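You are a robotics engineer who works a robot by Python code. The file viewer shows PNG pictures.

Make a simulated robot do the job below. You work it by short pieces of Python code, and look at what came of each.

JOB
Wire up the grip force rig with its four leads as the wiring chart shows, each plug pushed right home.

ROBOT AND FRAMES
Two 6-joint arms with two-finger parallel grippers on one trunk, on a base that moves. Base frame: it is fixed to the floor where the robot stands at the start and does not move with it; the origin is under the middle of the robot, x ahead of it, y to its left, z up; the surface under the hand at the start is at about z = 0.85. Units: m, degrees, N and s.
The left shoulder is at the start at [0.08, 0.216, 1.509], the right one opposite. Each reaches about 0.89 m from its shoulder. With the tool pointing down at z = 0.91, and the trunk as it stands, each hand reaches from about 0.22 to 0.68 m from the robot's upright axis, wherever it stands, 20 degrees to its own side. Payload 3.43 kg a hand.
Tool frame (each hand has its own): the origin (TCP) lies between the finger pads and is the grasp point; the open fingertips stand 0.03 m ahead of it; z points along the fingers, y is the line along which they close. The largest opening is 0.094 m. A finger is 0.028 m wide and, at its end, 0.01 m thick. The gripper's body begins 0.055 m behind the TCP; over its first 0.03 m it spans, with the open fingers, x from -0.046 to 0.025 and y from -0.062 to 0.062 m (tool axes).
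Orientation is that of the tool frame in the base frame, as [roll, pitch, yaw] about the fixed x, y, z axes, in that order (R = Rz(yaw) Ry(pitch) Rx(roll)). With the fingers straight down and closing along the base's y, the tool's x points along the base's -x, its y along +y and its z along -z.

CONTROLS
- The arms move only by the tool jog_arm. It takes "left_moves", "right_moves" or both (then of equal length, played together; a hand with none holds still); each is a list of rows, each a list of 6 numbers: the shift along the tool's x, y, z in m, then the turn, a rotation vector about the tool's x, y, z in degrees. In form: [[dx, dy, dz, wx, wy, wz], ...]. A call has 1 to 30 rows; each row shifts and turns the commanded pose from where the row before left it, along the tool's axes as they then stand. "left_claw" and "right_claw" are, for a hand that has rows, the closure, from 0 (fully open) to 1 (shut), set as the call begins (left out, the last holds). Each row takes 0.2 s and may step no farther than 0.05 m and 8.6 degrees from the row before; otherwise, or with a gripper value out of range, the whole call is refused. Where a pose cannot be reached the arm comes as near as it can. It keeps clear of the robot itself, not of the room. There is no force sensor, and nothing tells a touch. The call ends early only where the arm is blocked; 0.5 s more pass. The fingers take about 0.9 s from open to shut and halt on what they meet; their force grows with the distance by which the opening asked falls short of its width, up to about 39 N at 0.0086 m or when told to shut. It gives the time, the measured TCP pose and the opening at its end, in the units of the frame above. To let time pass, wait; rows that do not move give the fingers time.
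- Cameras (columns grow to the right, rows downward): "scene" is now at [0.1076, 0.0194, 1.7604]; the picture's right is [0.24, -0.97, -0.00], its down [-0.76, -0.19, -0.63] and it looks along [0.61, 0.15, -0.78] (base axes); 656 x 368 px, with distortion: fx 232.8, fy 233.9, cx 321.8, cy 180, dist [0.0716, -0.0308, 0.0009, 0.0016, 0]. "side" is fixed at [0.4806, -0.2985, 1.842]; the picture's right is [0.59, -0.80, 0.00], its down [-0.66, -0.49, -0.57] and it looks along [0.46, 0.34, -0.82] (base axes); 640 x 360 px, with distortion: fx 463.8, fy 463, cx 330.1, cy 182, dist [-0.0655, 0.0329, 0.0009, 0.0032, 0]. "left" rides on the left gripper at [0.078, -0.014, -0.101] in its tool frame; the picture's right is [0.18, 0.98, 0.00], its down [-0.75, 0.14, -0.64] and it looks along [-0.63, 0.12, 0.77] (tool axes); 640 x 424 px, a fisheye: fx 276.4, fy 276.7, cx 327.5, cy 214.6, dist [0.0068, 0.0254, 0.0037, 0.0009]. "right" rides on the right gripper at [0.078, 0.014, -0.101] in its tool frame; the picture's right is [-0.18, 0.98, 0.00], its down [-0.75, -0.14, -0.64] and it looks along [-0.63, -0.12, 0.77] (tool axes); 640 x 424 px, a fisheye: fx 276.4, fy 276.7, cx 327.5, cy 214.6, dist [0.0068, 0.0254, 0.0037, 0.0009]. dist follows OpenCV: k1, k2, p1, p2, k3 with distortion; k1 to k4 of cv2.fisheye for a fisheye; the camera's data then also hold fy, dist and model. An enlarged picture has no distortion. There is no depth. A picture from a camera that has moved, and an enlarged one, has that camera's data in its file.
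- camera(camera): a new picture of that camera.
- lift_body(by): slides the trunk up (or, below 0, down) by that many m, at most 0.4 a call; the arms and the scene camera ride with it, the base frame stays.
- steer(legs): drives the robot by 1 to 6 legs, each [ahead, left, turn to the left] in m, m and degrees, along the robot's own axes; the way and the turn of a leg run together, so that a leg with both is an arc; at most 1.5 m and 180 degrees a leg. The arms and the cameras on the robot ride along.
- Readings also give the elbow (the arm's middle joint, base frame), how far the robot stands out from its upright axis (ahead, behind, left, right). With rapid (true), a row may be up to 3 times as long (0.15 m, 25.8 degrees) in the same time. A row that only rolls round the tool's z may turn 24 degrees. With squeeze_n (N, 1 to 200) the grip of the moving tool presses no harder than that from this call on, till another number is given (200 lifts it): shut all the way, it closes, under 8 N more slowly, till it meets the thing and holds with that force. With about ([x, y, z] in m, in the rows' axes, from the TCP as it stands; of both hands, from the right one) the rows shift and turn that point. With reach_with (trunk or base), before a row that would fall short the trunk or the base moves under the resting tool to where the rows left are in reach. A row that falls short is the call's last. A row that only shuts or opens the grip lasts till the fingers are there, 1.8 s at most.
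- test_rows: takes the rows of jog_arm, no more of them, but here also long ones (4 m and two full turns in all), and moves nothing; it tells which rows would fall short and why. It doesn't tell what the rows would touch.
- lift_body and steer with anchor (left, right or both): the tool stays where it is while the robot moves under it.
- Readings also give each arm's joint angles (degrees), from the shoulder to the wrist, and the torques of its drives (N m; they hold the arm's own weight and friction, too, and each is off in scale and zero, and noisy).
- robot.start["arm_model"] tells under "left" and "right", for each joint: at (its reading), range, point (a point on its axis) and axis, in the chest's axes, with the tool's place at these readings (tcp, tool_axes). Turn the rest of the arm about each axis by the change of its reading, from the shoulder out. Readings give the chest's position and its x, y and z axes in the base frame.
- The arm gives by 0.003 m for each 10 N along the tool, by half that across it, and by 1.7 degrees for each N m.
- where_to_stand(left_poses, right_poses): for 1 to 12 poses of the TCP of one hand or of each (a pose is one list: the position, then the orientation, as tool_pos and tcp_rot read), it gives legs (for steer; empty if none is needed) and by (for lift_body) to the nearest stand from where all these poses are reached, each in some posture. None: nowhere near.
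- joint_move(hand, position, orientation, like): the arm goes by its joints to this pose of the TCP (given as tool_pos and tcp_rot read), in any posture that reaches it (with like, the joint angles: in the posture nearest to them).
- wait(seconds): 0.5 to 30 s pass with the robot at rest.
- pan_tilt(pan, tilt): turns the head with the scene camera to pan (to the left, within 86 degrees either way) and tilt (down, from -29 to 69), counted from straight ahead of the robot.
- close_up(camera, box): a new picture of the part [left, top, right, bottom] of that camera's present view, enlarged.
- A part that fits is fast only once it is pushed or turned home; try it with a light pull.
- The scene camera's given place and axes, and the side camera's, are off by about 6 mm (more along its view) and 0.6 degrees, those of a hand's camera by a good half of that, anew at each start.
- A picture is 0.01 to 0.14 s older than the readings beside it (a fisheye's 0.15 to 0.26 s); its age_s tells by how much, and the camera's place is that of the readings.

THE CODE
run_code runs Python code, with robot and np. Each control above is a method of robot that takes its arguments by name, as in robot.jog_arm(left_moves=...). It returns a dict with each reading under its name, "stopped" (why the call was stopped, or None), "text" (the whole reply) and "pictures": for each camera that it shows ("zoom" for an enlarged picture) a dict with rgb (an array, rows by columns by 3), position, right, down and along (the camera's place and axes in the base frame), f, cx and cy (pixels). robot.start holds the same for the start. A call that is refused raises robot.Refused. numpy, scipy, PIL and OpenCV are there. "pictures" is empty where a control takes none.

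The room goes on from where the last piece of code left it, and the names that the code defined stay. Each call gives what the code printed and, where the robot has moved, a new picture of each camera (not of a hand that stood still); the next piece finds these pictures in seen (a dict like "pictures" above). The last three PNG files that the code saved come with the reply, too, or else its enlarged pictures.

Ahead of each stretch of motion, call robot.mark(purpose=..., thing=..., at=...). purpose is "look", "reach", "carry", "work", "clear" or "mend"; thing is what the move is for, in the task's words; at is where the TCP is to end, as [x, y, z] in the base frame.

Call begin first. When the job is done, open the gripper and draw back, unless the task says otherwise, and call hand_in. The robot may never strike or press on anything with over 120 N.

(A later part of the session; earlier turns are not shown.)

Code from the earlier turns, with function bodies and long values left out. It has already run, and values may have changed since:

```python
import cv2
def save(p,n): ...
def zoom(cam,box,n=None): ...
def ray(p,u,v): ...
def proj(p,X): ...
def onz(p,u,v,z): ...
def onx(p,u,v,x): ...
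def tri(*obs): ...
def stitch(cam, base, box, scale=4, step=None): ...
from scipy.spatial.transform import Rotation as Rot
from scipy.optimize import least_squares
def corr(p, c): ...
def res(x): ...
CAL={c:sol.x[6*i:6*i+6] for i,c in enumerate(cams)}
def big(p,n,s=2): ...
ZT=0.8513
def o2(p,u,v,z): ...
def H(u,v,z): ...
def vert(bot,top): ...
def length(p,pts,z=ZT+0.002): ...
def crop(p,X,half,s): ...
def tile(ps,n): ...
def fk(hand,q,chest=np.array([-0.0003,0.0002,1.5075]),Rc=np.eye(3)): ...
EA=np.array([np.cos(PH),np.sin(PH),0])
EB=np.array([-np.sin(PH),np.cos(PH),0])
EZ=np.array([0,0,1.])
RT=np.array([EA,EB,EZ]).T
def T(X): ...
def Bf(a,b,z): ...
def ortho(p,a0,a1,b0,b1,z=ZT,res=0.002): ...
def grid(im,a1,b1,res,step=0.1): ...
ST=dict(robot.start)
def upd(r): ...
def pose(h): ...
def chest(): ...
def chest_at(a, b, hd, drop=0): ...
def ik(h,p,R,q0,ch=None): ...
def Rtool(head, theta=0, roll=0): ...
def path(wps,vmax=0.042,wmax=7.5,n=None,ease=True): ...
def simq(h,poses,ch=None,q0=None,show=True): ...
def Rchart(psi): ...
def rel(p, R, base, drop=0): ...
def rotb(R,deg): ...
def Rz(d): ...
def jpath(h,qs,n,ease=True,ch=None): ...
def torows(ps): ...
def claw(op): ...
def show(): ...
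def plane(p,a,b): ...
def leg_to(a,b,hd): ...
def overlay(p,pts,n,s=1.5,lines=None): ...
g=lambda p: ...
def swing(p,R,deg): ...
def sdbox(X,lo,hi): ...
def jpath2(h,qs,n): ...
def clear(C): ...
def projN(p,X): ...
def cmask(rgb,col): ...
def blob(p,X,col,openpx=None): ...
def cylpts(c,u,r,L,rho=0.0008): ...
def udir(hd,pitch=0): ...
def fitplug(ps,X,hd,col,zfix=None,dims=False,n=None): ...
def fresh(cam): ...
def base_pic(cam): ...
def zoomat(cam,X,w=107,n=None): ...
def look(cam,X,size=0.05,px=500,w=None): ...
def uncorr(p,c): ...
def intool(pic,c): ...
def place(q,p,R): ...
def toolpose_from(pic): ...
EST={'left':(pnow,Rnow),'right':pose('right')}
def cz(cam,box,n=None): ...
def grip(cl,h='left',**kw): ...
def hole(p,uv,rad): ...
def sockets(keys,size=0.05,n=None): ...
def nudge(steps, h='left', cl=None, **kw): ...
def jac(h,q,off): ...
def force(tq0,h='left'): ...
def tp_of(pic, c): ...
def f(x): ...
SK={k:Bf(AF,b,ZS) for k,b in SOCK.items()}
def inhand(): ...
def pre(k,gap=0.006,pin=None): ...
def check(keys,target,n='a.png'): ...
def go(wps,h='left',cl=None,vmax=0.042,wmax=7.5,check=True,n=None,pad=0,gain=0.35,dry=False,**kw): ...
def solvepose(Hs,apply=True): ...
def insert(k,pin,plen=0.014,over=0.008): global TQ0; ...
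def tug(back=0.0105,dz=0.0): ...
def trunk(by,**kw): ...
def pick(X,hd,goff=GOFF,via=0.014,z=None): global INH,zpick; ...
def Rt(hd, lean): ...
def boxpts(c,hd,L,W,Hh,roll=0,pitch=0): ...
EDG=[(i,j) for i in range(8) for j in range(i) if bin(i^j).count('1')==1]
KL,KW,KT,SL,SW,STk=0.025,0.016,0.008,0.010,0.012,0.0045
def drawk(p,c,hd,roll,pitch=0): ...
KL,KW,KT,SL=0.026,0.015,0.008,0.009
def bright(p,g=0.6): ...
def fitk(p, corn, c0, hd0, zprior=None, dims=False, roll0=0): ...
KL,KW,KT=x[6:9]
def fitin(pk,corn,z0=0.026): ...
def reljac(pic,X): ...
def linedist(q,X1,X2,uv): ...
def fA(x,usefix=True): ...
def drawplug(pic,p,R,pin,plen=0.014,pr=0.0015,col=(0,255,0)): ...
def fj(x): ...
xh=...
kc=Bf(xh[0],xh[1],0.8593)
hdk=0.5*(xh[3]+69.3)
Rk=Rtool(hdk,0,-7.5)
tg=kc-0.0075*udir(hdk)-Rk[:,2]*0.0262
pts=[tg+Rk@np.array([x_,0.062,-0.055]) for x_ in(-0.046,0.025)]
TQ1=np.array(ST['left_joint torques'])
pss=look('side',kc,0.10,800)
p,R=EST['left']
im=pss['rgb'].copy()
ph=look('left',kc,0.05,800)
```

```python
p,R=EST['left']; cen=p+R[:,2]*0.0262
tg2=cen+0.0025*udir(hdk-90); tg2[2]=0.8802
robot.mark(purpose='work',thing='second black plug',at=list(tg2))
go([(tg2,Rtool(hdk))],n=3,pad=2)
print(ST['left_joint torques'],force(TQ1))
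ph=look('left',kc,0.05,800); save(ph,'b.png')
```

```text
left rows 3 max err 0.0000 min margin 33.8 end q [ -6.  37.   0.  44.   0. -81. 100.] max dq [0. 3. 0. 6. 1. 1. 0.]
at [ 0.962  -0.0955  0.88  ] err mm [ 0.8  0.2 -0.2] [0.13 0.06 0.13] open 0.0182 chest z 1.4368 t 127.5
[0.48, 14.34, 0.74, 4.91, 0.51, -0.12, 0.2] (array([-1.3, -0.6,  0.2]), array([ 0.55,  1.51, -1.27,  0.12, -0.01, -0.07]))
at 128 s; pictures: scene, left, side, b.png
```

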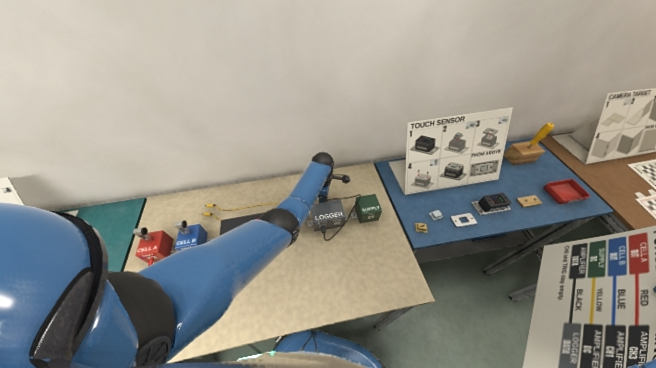

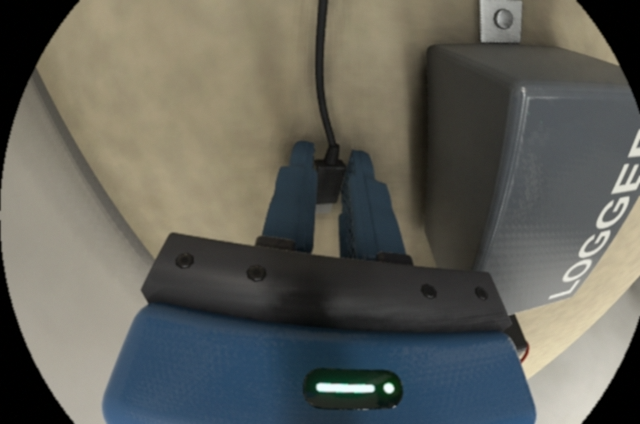

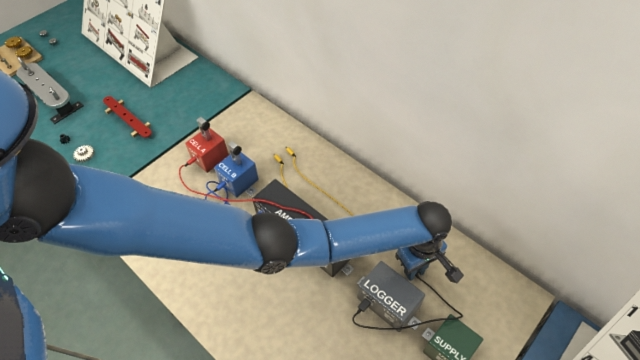

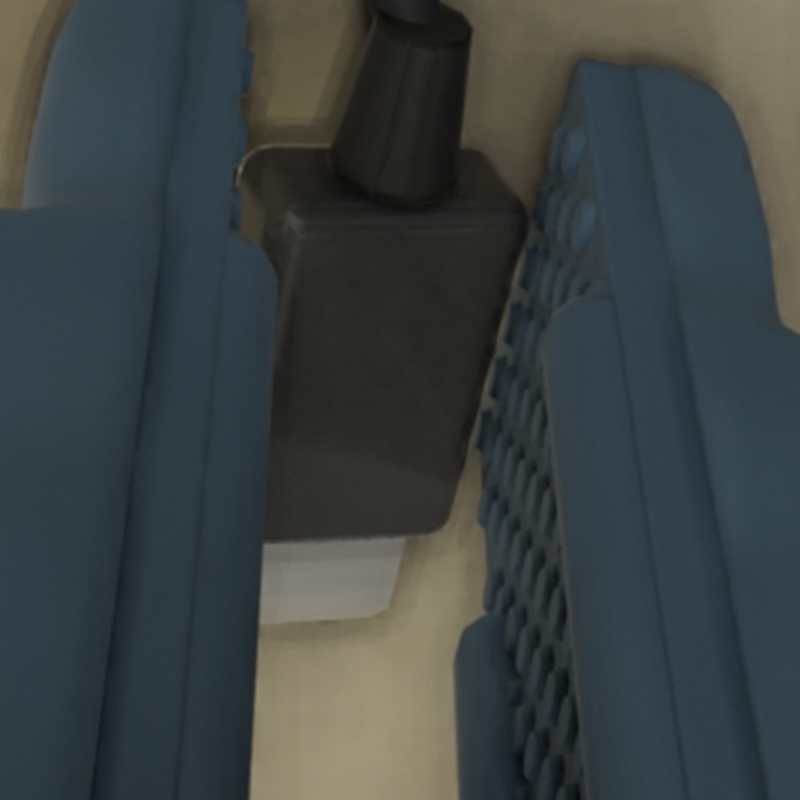

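```python
xh=fitk(ph,{(-1,-1,1):(288,222),(-1,-1,-1):(243,144),(-1,1,1):(533,214),(-1,1,-1):(482,148),(1,1,1):(446,533)},kc,68,zprior=ZT,roll0=-15)
save(drawk(ph,Bf(*xh[:3]),xh[3],xh[4],xh[5]),'a.png')
p,R=EST['left']; print('centre in tool',R.T@(Bf(*xh[:3])-p))
```

```text
fit [  0.9637  -0.0906   0.8579  68.361  -21.7381  -0.6389   0.0255   0.0162
   0.0079] [-0.6 -0.  -0.8  1.1  1.4 -0.4  0.9 -2.1 -1.   1.9 -0.1 -0.1 -0.  -0.8]
centre in tool [-0.0054 -0.0003  0.0222]
at 128 s; pictures: a.png
```

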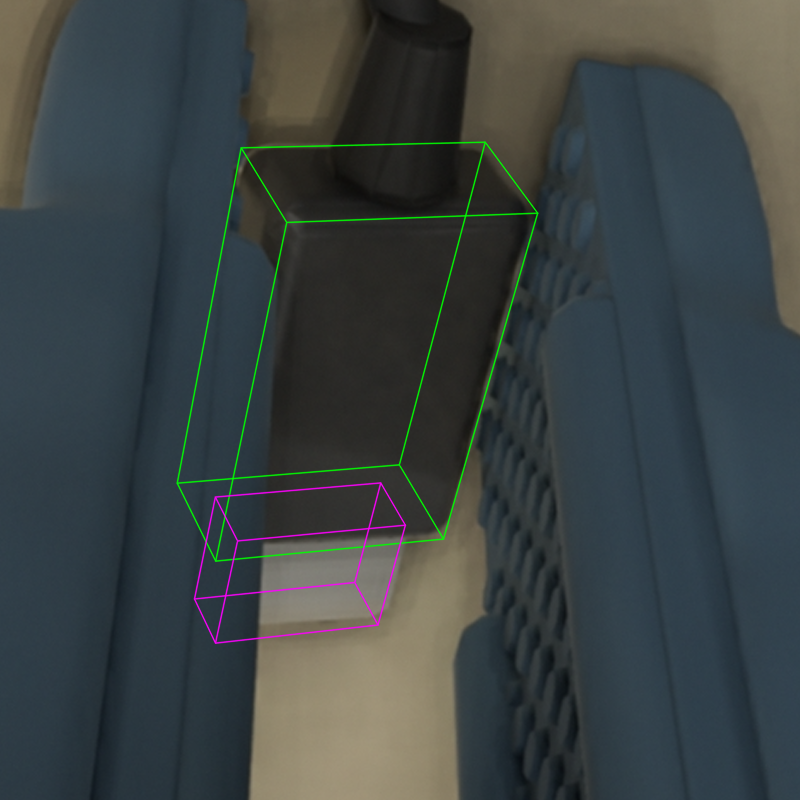

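```python
TQ1=np.array(ST['left_joint torques'])
nudge([-0.002*EZ]); print(force(TQ1))
grip(1.0,squeeze_n=200); print('right',ST['right_opening'],force(TQ1))
ph=look('left',kc,0.05,800); save(ph,'b.png')
```

```text
at [ 0.9619 -0.0955  0.8797] err mm [0.4 0.1 1.6] [-0.05 -0.02  0.08] open 0.0182 tq [1.84, 14.06, 0.51, 4.75, -0.03, 0.16, 0.22] t 127.8
(array([ 2.3,  1.5, -1.7]), array([-0.  ,  0.  , -0.  , -0.  ,  0.01,  0.05]))
open 0.0172 at [ 0.9621 -0.0953  0.8797] t 128.4
right 0.0069 (array([ 1.2,  2. , -1. ]), array([-0.25, -0.53,  0.44, -0.06,  0.01,  0.05]))
at 128 s; pictures: scene, side, b.png
```

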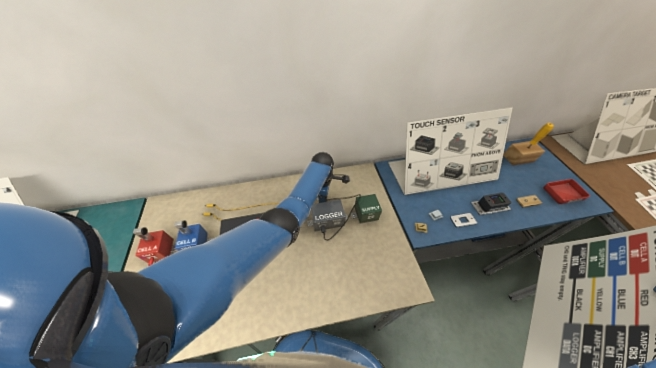

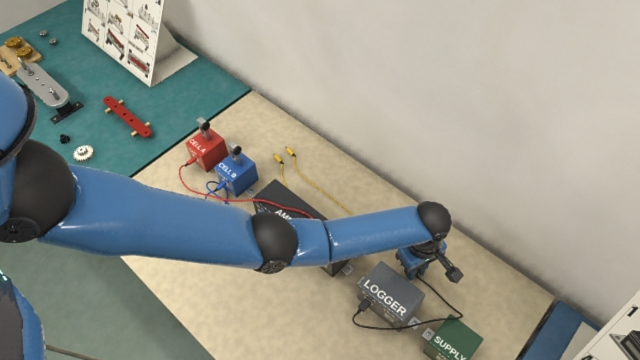

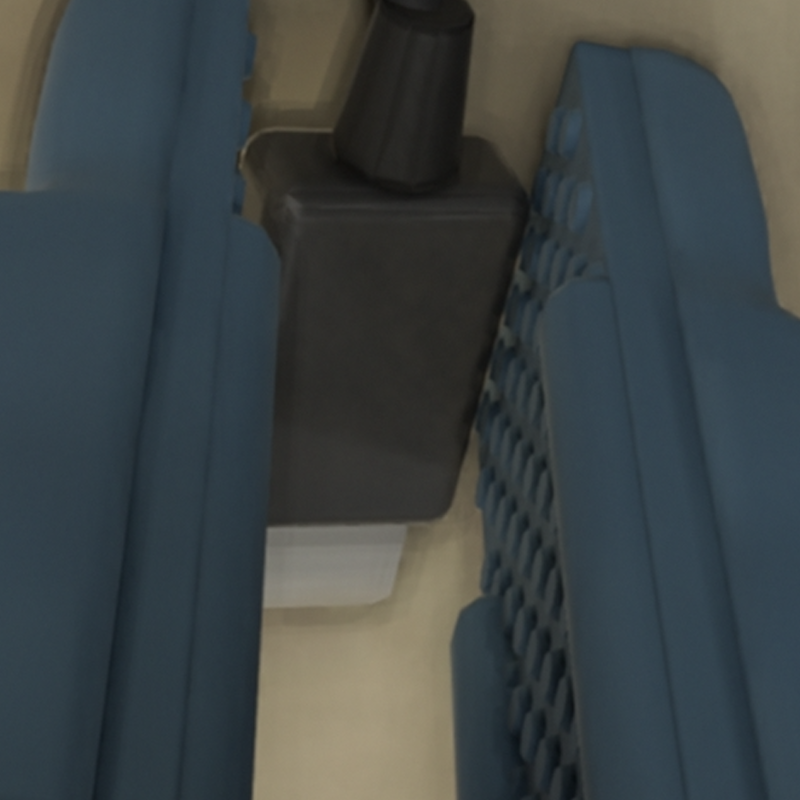

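```python
def kin(pic,edges,corn,x0,zc=0.0237,zs=0.0003,quiet=False):
    # plug pose in the tool frame from the hand picture. x=[cx,cy,cz,yaw,roll,pitch]
    q=intool(pic,CAL['left']); q=place(q,np.zeros(3),np.eye(3))
    def model(x):
        Rm=np.diag([-1.,1,-1])@Rot.from_euler('z',x[3],degrees=True).as_matrix()@Rot.from_euler('y',-x[5],degrees=True).as_matrix()@Rot.from_euler('x',x[4],degrees=True).as_matrix()
        def P(kind,sx,sy,sz):
            if kind=='b': return x[:3]+Rm@np.array([sx*(KL/2-0.0003),sy*(KW/2-0.0003),sz*(KT/2-0.0003)])
            return x[:3]+Rm@np.array([KL/2+(SL-0.0002)*(sx>0),sy*(SW/2-0.0003),sz*(STk/2-0.0003)])
        return P,Rm
    def f(x):
        P,Rm=model(x); r=[]
        for (kind,c1,c2),uvs in edges.items():
            for uv in uvs: r.append(linedist(q,P(kind,*c1),P(kind,*c2),uv)/1.5)
        for (kind,c1),uv in corn.items(): r+=list((proj(q,P(kind,*c1))-uv)/4)
        r+=[(x[2]-zc)/zs,x[3]/0.5,x[5]/2.0]
        return np.array(r)
    s=least_squares(f,x0,x_scale=[1e-3]*3+[1]*3); P,Rm=model(s.x); tip=s.x[:3]+Rm@np.array([KL/2+SL,0,0])
    if not quiet: print('in hand',s.x.round(4),'tip',tip.round(4),s.fun.round(1))
    im=pic['rgb'].copy()
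    for kind,col in (('b',(0,255,0)),('s',(255,0,255))):
        Q=[P(kind,a_,b_,c_) for a_ in(-1,1) for b_ in(-1,1) for c_ in(-1,1)]; uv=np.round(np.array([proj(q,X) for X in Q])*16).astype(int)
        for i,j in EDG: cv2.line(im,tuple(map(int,uv[i])),tuple(map(int,uv[j])),col,1,cv2.LINE_AA,4)
    return s.x,tip,Rm,dict(rgb=im)
ed={('b',(1,-1,1),(1,1,1)):[(275,526),(430,520)],('b',(-1,-1,-1),(-1,1,-1)):[(270,129),(325,131),(472,137)],('b',(-1,1,1),(1,1,1)):[(524,225),(488,365),(457,495)],('s',(1,-1,1),(1,1,1)):[(270,607),(380,602)],('s',(-1,1,1),(1,1,1)):[(406,530),(393,590)]}
xk,tipk,Rmk,im=kin(ph,ed,{('b',(-1,-1,1)):(292,207)},np.array([-0.005,0,0.0237,0,-15,0])); save(im,'a.png')
INH=inhand()
Rad=RT@Rmk.T  # tool orientation that puts the plug square to the socket
print(np.degrees(Rot.from_matrix(Rad@Rtool(0).T).as_rotvec()@RT))
pAD=SK['AD']-0.008*EA-Rad@tipk; print(T(pAD))
def RR_(hd,lean,roll): return Rot.from_rotvec(-EB*np.radians(lean)).as_matrix()@Rtool(hd,0,roll)
p,R=EST['left']
wps=[(Bf(0.96,-0.092,0.925),Rtool(hdk)),(Bf(0.945,-0.07,0.985),RR_(60,2,0)),(Bf(0.87,0.01,0.995),RR_(30,6,2)),(Bf(0.795,0.047,0.98),RR_(5,10,7)),(pAD-0.008*EA+0.028*EZ,RR_(0,4,12)),(pAD,Rad)]
ps_=go(wps,dry=True)
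```

```text
in hand [ -0.0061   0.0004   0.0237   0.688  -15.2418  -0.6171] tip [-0.0279  0.0007  0.0239] [ 1.7  1.  -1.5 -1.   1.   1.4  1.  -0.9 -0.8 -1.   0.2 -1.  -2.1 -2.3
 -0.1  1.4 -0.3]
[15.2452 -0.5219 -0.766 ]
[0.7895 0.0568 0.9142]
left rows 15 max err 0.0000 min margin 1.5 end q [  -7.    0.    0.  103.  -14. -110.   27.] max dq [ 1.  4.  0. 13.  2.  9.  8.]
at 128 s; pictures: scene, side, a.png
```

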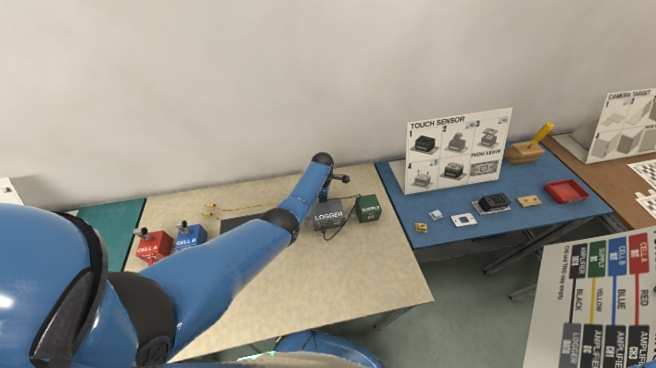

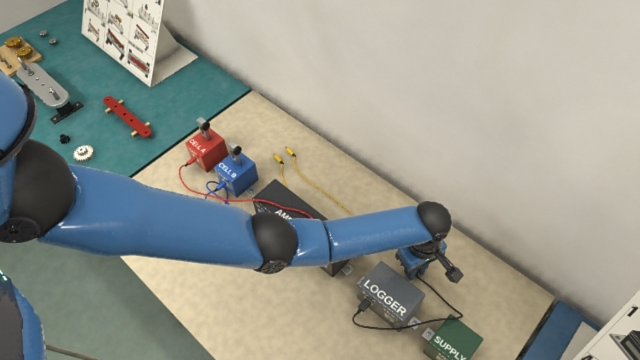

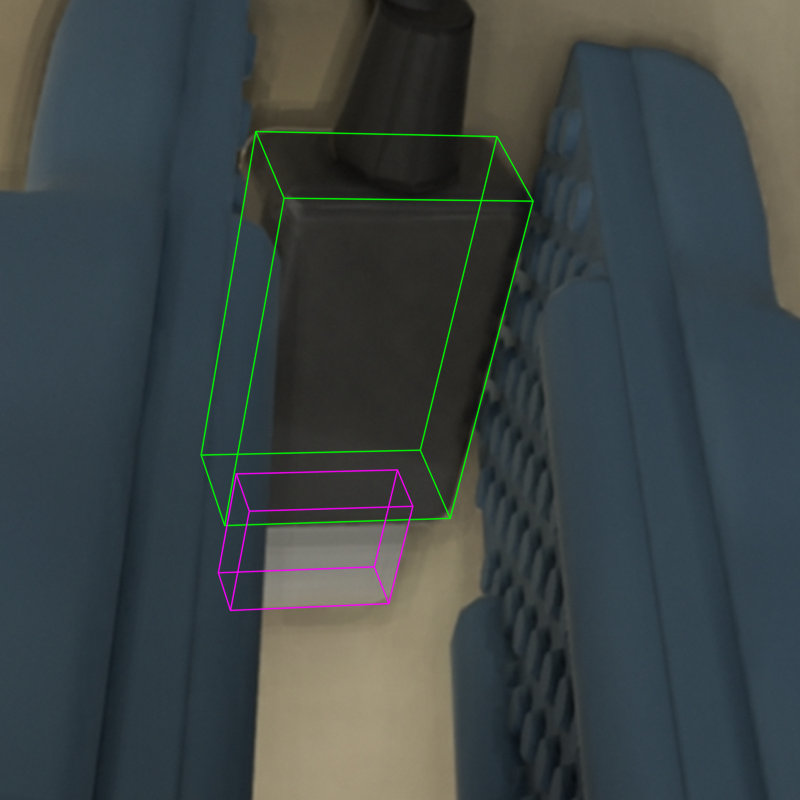

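```python
tipk=np.array([-0.0279,0.0001,0.0238]); Rad=Rtool(0,0,15.2); pAD=SK['AD']-0.008*EA-Rad@tipk
wps[-2]=(pAD-0.008*EA+0.028*EZ,RR_(0,4,12)); wps[-1]=(pAD,Rad)
robot.mark(purpose='carry',thing='black plug to AMPLIFIER DATA',at=list(pAD))
go(wps,pad=3,vmax=0.036)
old=INH; INH=inhand(); tile([old,INH],'a.png')
Hs=check(['DC','CH2'],'AD','b.png')
a=look('side',SK['AD']-0.012*EA,0.06,700); c=look('scene',SK['AD']-0.012*EA,0.06,700); tile([a,c],'c.png')
```

```text
left rows 15 max err 0.0000 min margin 1.5 end q [  -7.    1.    0.  102.  -14. -111.   28.] max dq [ 1.  4.  0. 11.  2.  8.  8.]
at [0.7959 0.0481 0.9216] err mm [ 6.2 -9.   7.2] [-1.7  -1.5   0.03] open 0.0171 chest z 1.437 t 132.1
DC not seen
CH2 seen minus model mm [0.67 0.63 0.  ]
at 132 s; pictures: scene, left, side, a.png, b.png, c.png
```

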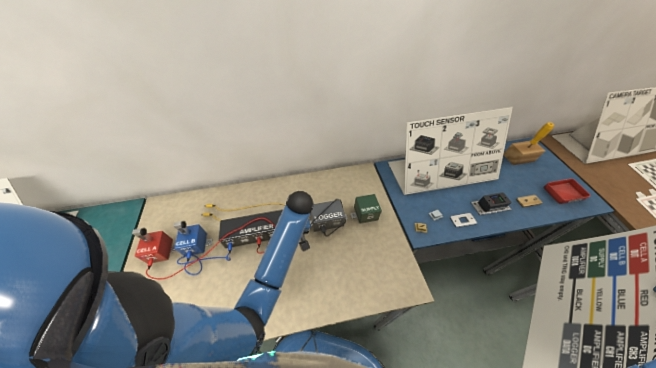

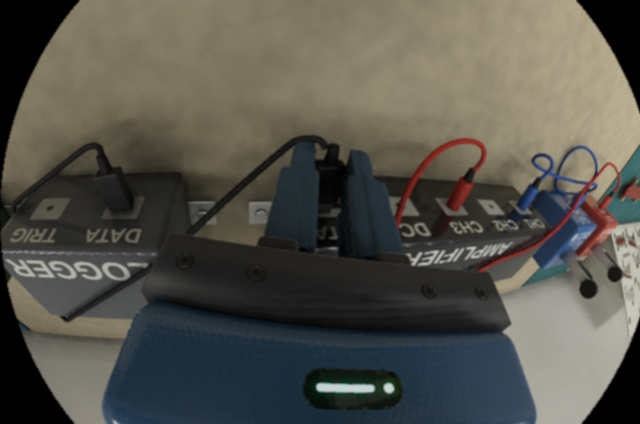

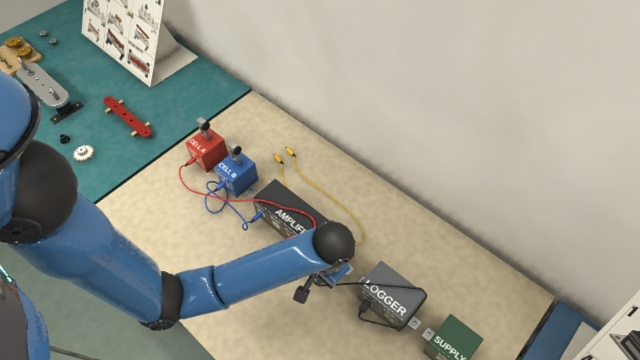

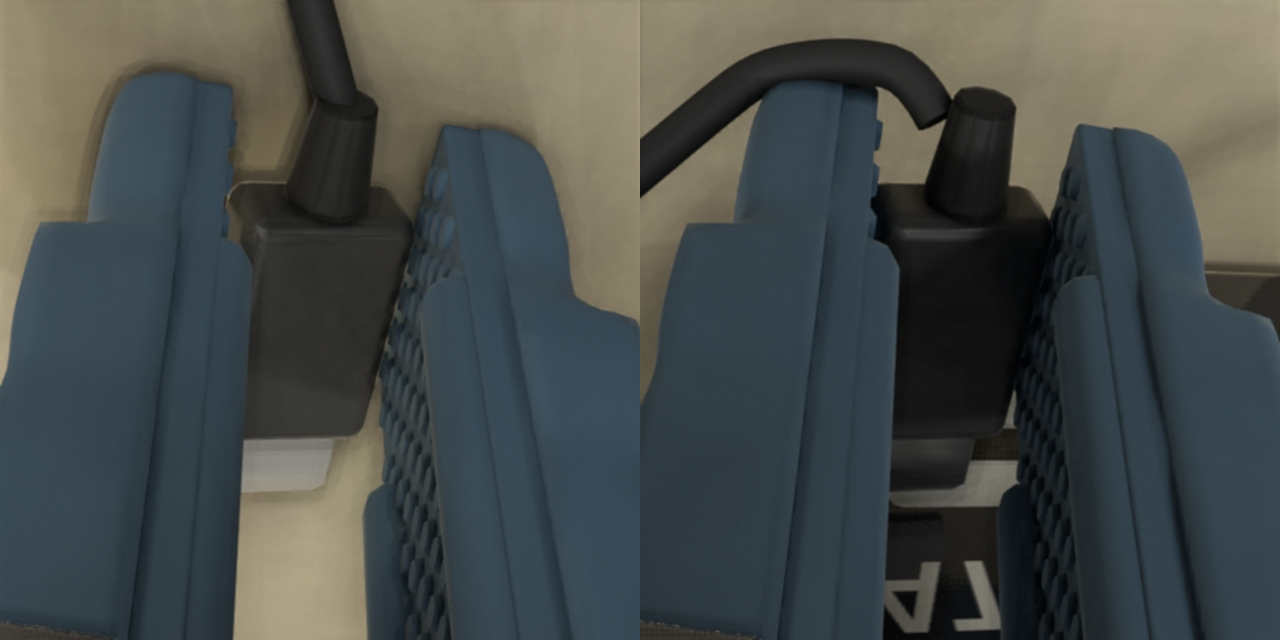

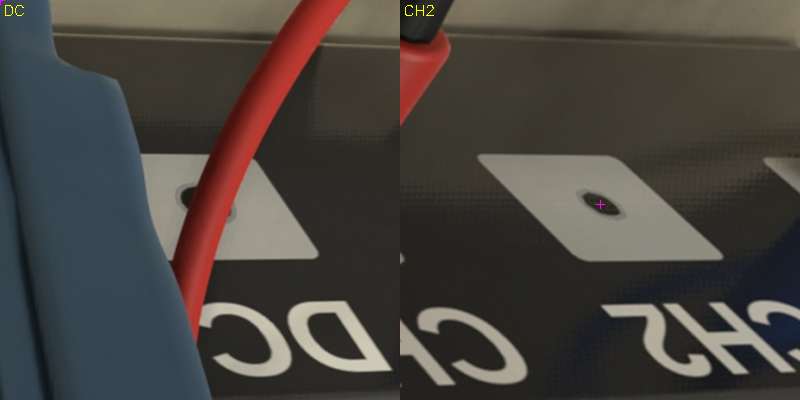

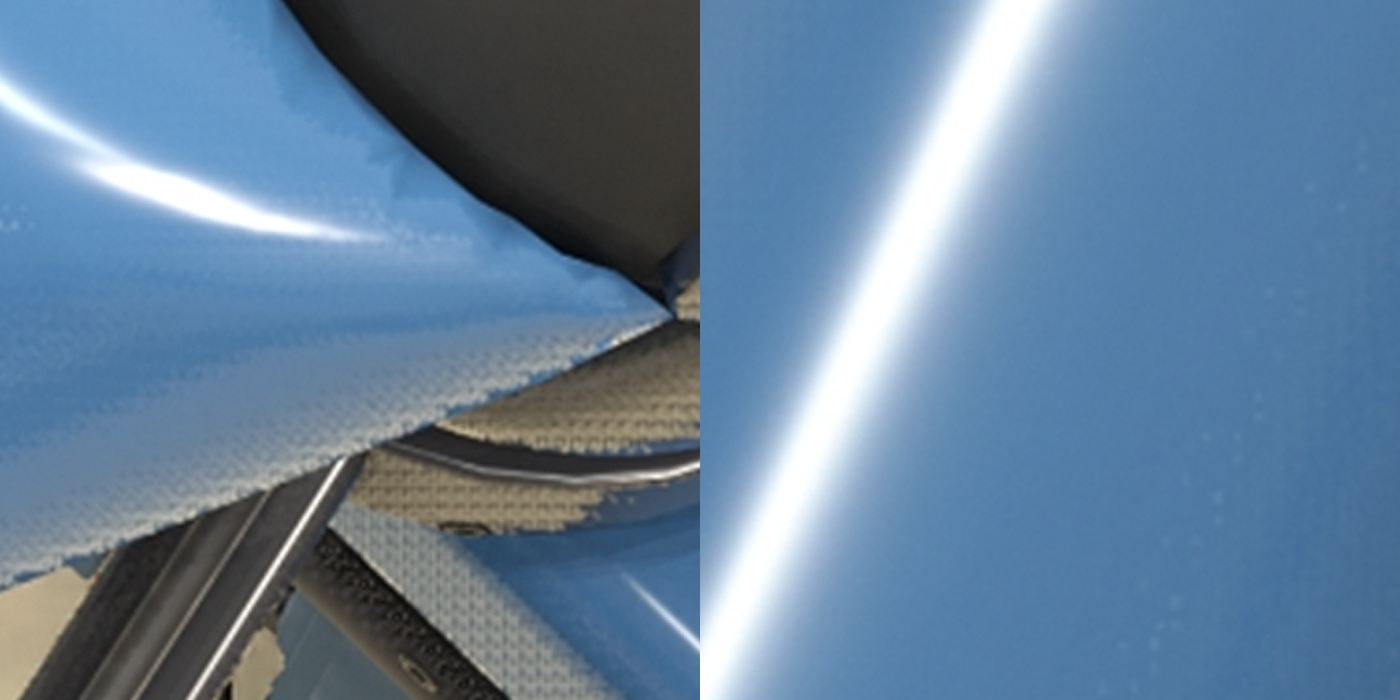

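```python
print(ST['left_joint torques']); show()
v=look('side',Bf(0.85,-0.09,0.91),0.26,1000); save(v,'a.png')
v=look('scene',Bf(0.87,-0.14,0.91),0.16,800); v2=look('side',Bf(0.9,-0.155,0.92),0.06,800); tile([v,v2],'b.png')
v=look('left',SK['LD']-0.02*EA,0.08,800); save(v,'c.png')
```

```text
[5.3, -7.19, 0.63, -2.09, -2.89, -5.49, -0.19]
left T [0.7959 0.0481 0.9216] open 0.0171 q [  -6.8    0.9    0.   103.9  -12.9 -110.2   28.2]
right T [ 0.4054 -0.7302  1.1523] open 0.0069 q [  67.8   30.2    0.    98.3   40.7 -109.5  -17.8]
chest [0.3237 0.0262 1.437 ] hd -24.93 base [0.3206, -0.0016, -30.4] t 132.1
at 132 s; pictures: a.png, b.png, c.png
```

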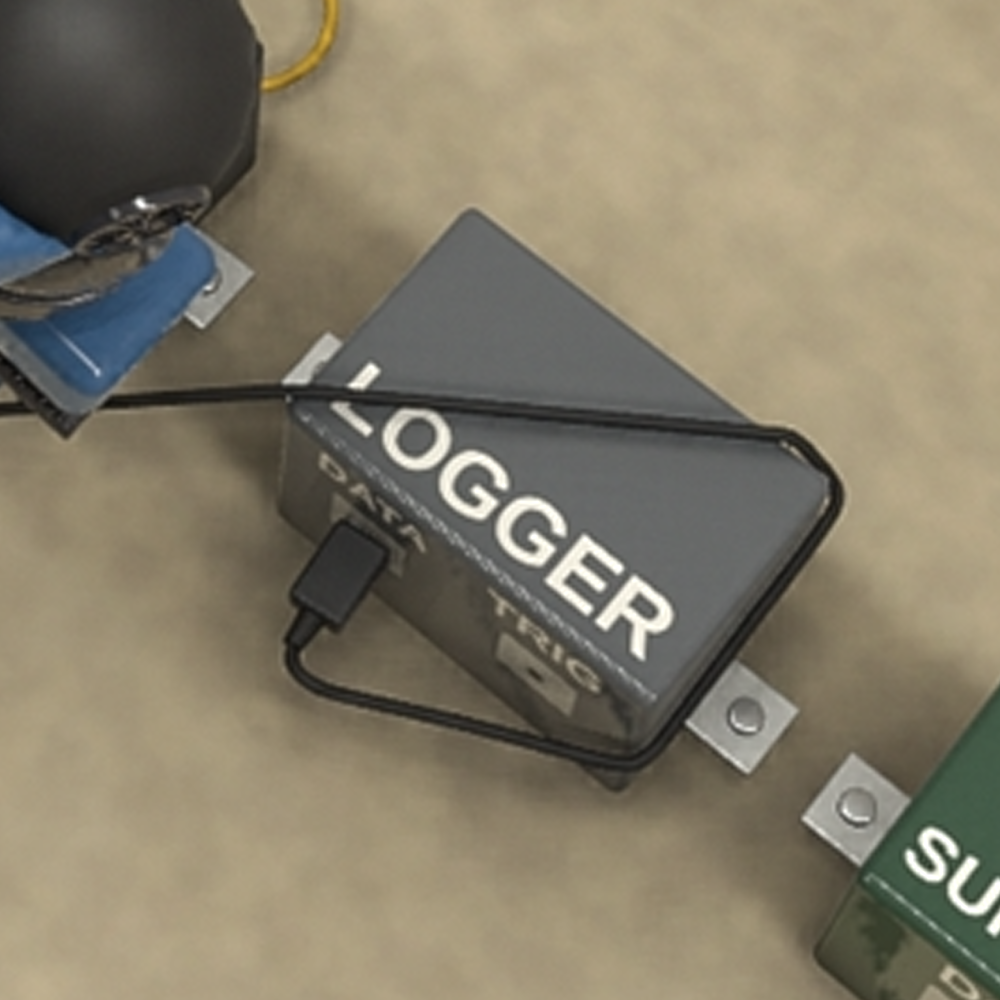

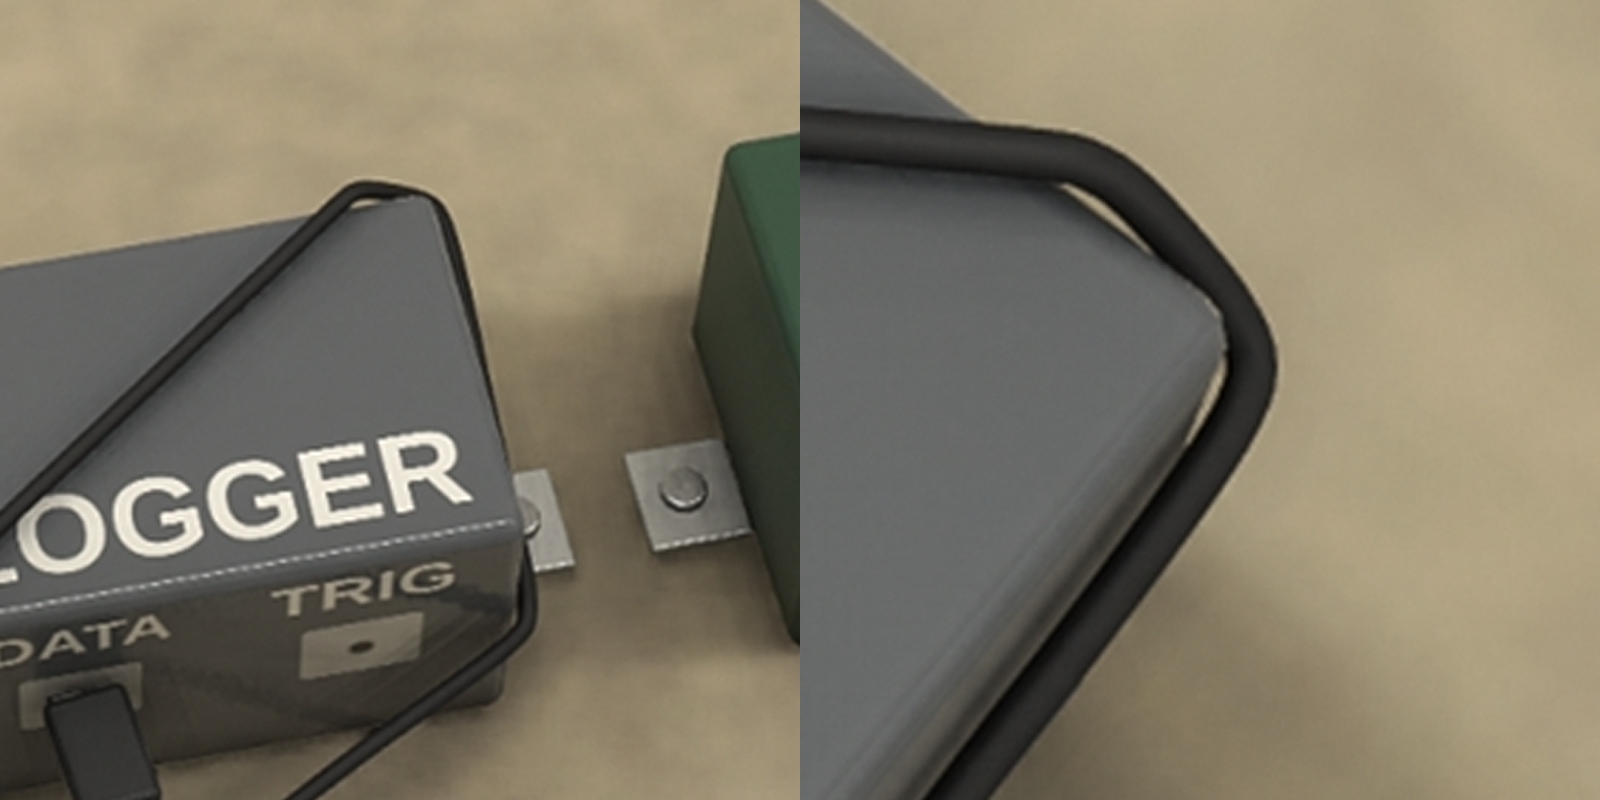

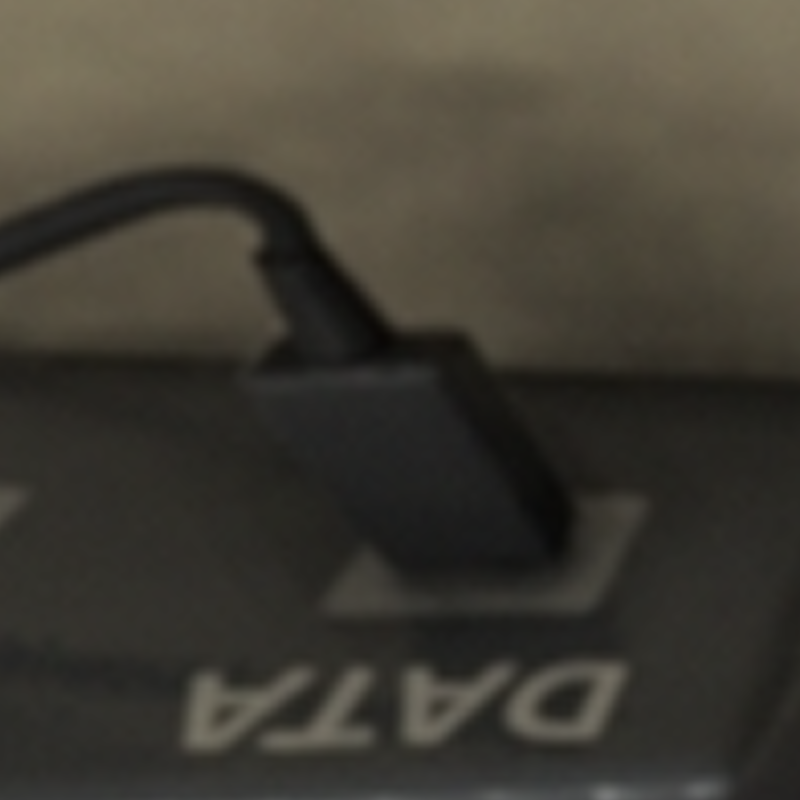

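```python
EST['left']=(pAD,Rad)
wps=[(Bf(0.789,0.028,0.94),RR_(0,4,12)),(Bf(0.802,-0.02,0.99),RR_(8,10,5)),(Bf(0.835,-0.115,1.04),RR_(25,10,0)),(Bf(0.81,-0.195,1.05),RR_(30,12,0))]
robot.mark(purpose='mend',thing='black lead caught on the LOGGER',at=list(wps[-1][0]))
go(wps,vmax=0.036,pad=1)
print(ST['left_joint torques'])
v=look('side',Bf(0.85,-0.14,0.93),0.36,900); v2=look('scene',Bf(0.85,-0.14,0.93),0.36,900); tile([v,v2],'a.png')
```

```text
left rows 11 max err 0.0000 min margin -0.5 end q [ -29.   24.    0.   96.  -10. -113.   79.] max dq [4. 5. 0. 3. 1. 1. 7.]
Traceback (most recent call last):
  File "code111", line 4, in <module>
    go(wps,vmax=0.036,pad=1)
    ~~^^^^^^^^^^^^^^^^^^^^^^
  File "code54", line 8, in go
    if max(x[1] for x in o)>2e-3 or min(x[2] for x in o[1:])<0.3 or 'every row' not in tx: raise RuntimeError('path not feasible '+tx+str([(i,round(x[1],4),round(x[2],1),np.round(x[0]).tolist()) for i,x in enumerate(o) if x[1]>2e-3 or x[2]<0.3][:6]))
                                                                                           ^^^^^^^^^^^^^^^^^^^^^^^^^^^^^^^^^^^^^^^^^^^^^^^^^^^^^^^^^^^^^^^^^^^^^^^^^^^^^^^^^^^^^^^^^^^^^^^^^^^^^^^^^^^^^^^^^^^^^^^^^^^^^^^^^^^^^^^^^^^^^^^^^^^^^^^^^^^^^^^
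RuntimeError: path not feasible every row is in reach[(6, 0.0, -0.5, [-16.0, 12.0, 0.0, 109.0, -9.0, -115.0, 55.0]), (7, 0.0, -0.3, [-18.0, 16.0, 0.0, 106.0, -8.0, -115.0, 61.0])]
at 132 s; pictures: scene, side
```

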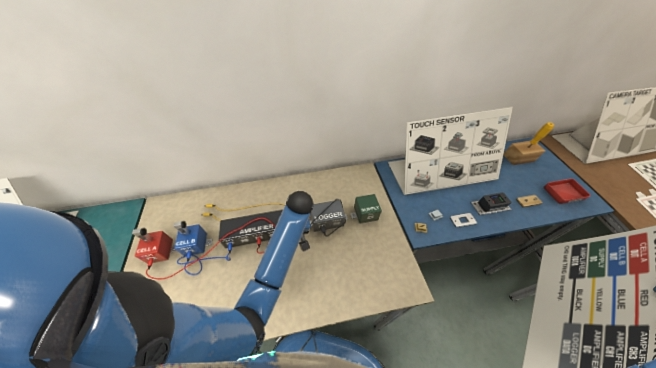

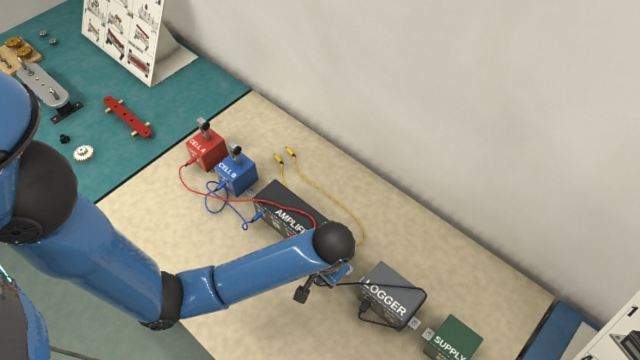

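```python
wps=[(Bf(0.789,0.028,0.94),RR_(0,5,11)),(Bf(0.804,-0.02,0.99),RR_(8,11,2)),(Bf(0.838,-0.115,1.04),RR_(25,11,-5)),(Bf(0.815,-0.195,1.05),RR_(30,11,-7))]
robot.mark(purpose='mend',thing='black lead caught on the LOGGER',at=list(wps[-1][0]))
go(wps,vmax=0.036,pad=1)
print(ST['left_joint torques'])
v=look('side',Bf(0.85,-0.14,0.93),0.36,900); v2=look('scene',Bf(0.85,-0.14,0.93),0.36,900); tile([v,v2],'a.png')
```

```text
left rows 11 max err 0.0000 min margin 3.4 end q [ -28.   21.    0.  100.   -8. -108.   79.] max dq [4. 4. 0. 4. 2. 1. 7.]
at [ 0.8146 -0.1955  1.0502] err mm [-0.4 -0.5  0.2] [-0.32  0.06 -0.25] open 0.0171 chest z 1.4376 t 134.9
[1.19, 11.86, 0.49, 6.26, 0.1, 0.24, 0.23]
at 135 s; pictures: scene, left, side, a.png
```

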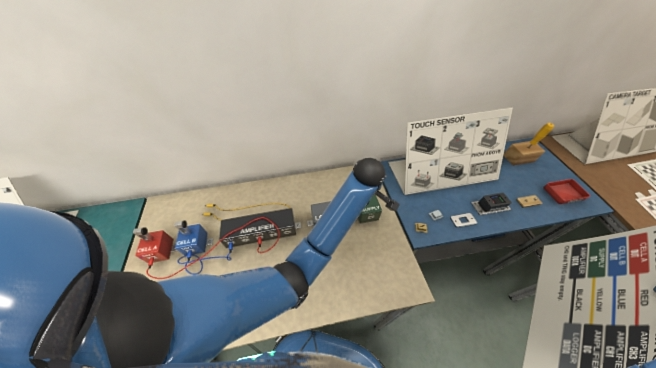

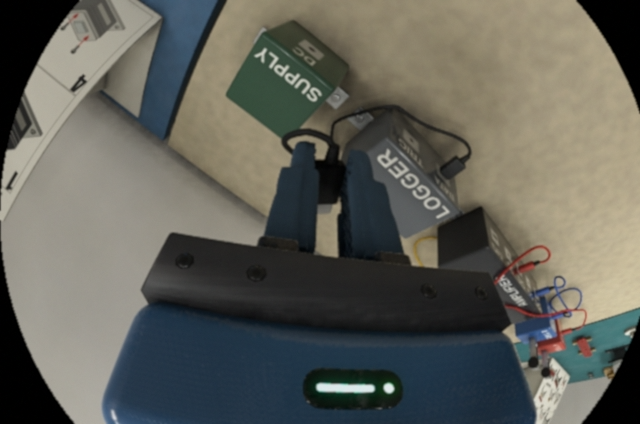

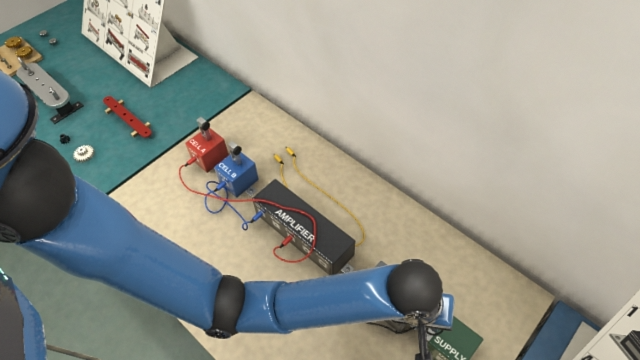

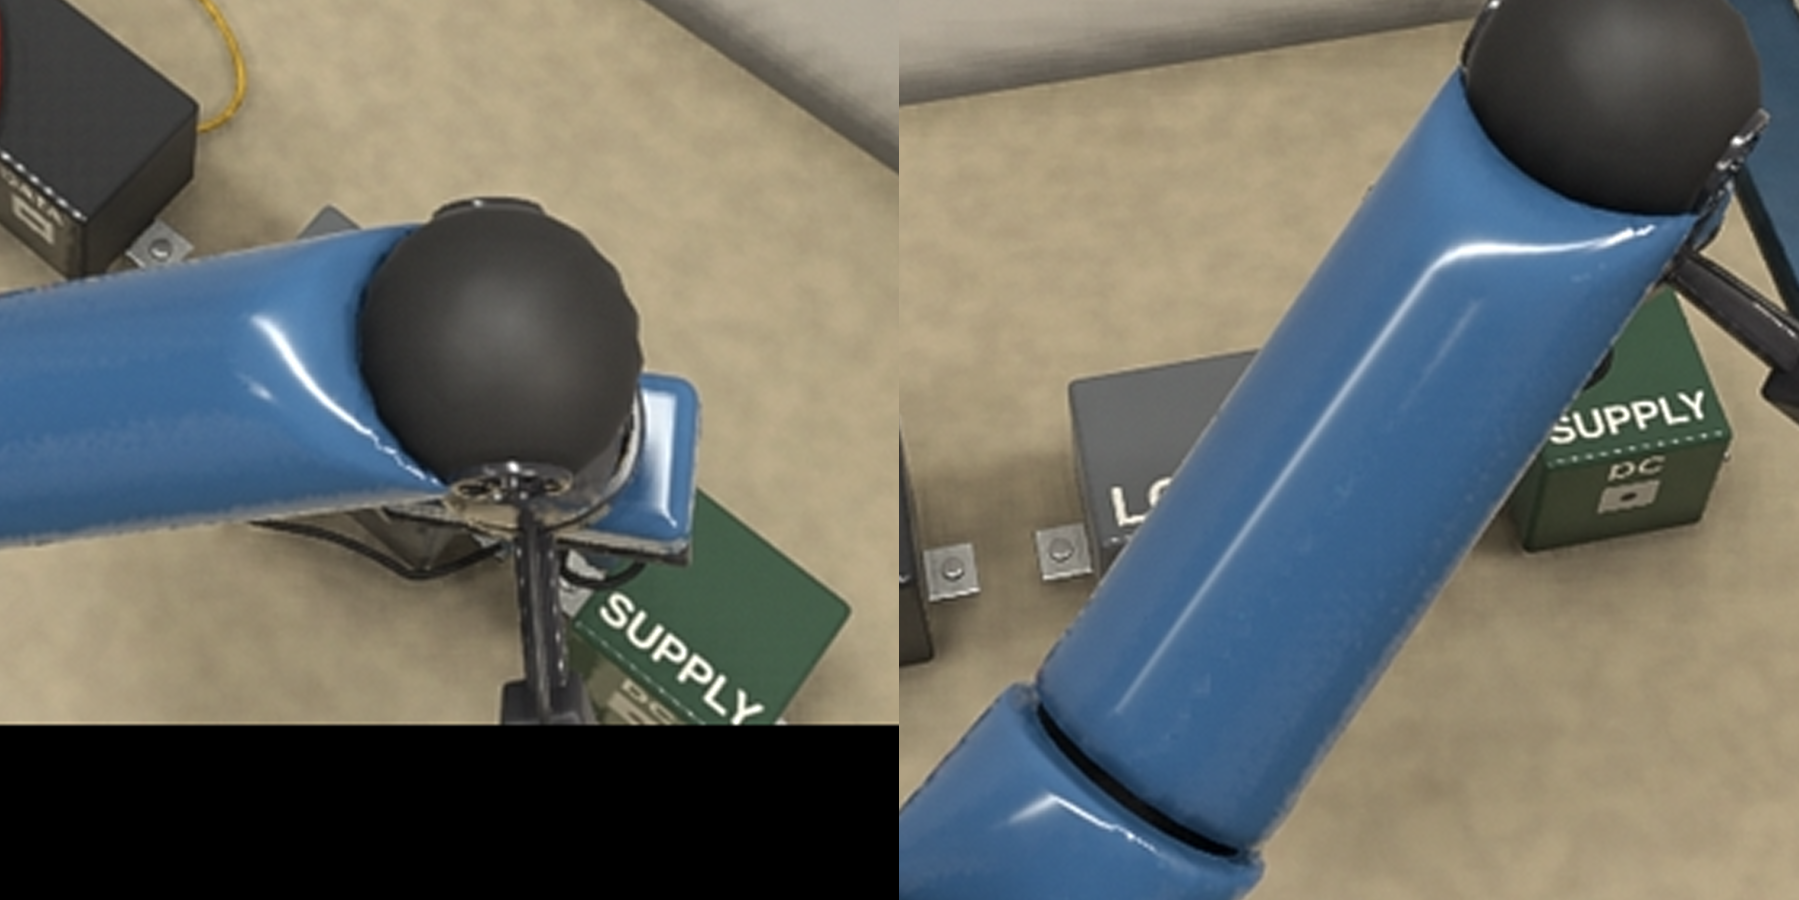

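```python
v=zoom('left',[240,60,480,240]); big(v,'a.png',2)
v=zoom('left',[270,90,400,220]); big(v,'b.png',1.5)
```

```text
at 135 s; pictures: a.png, b.png
```

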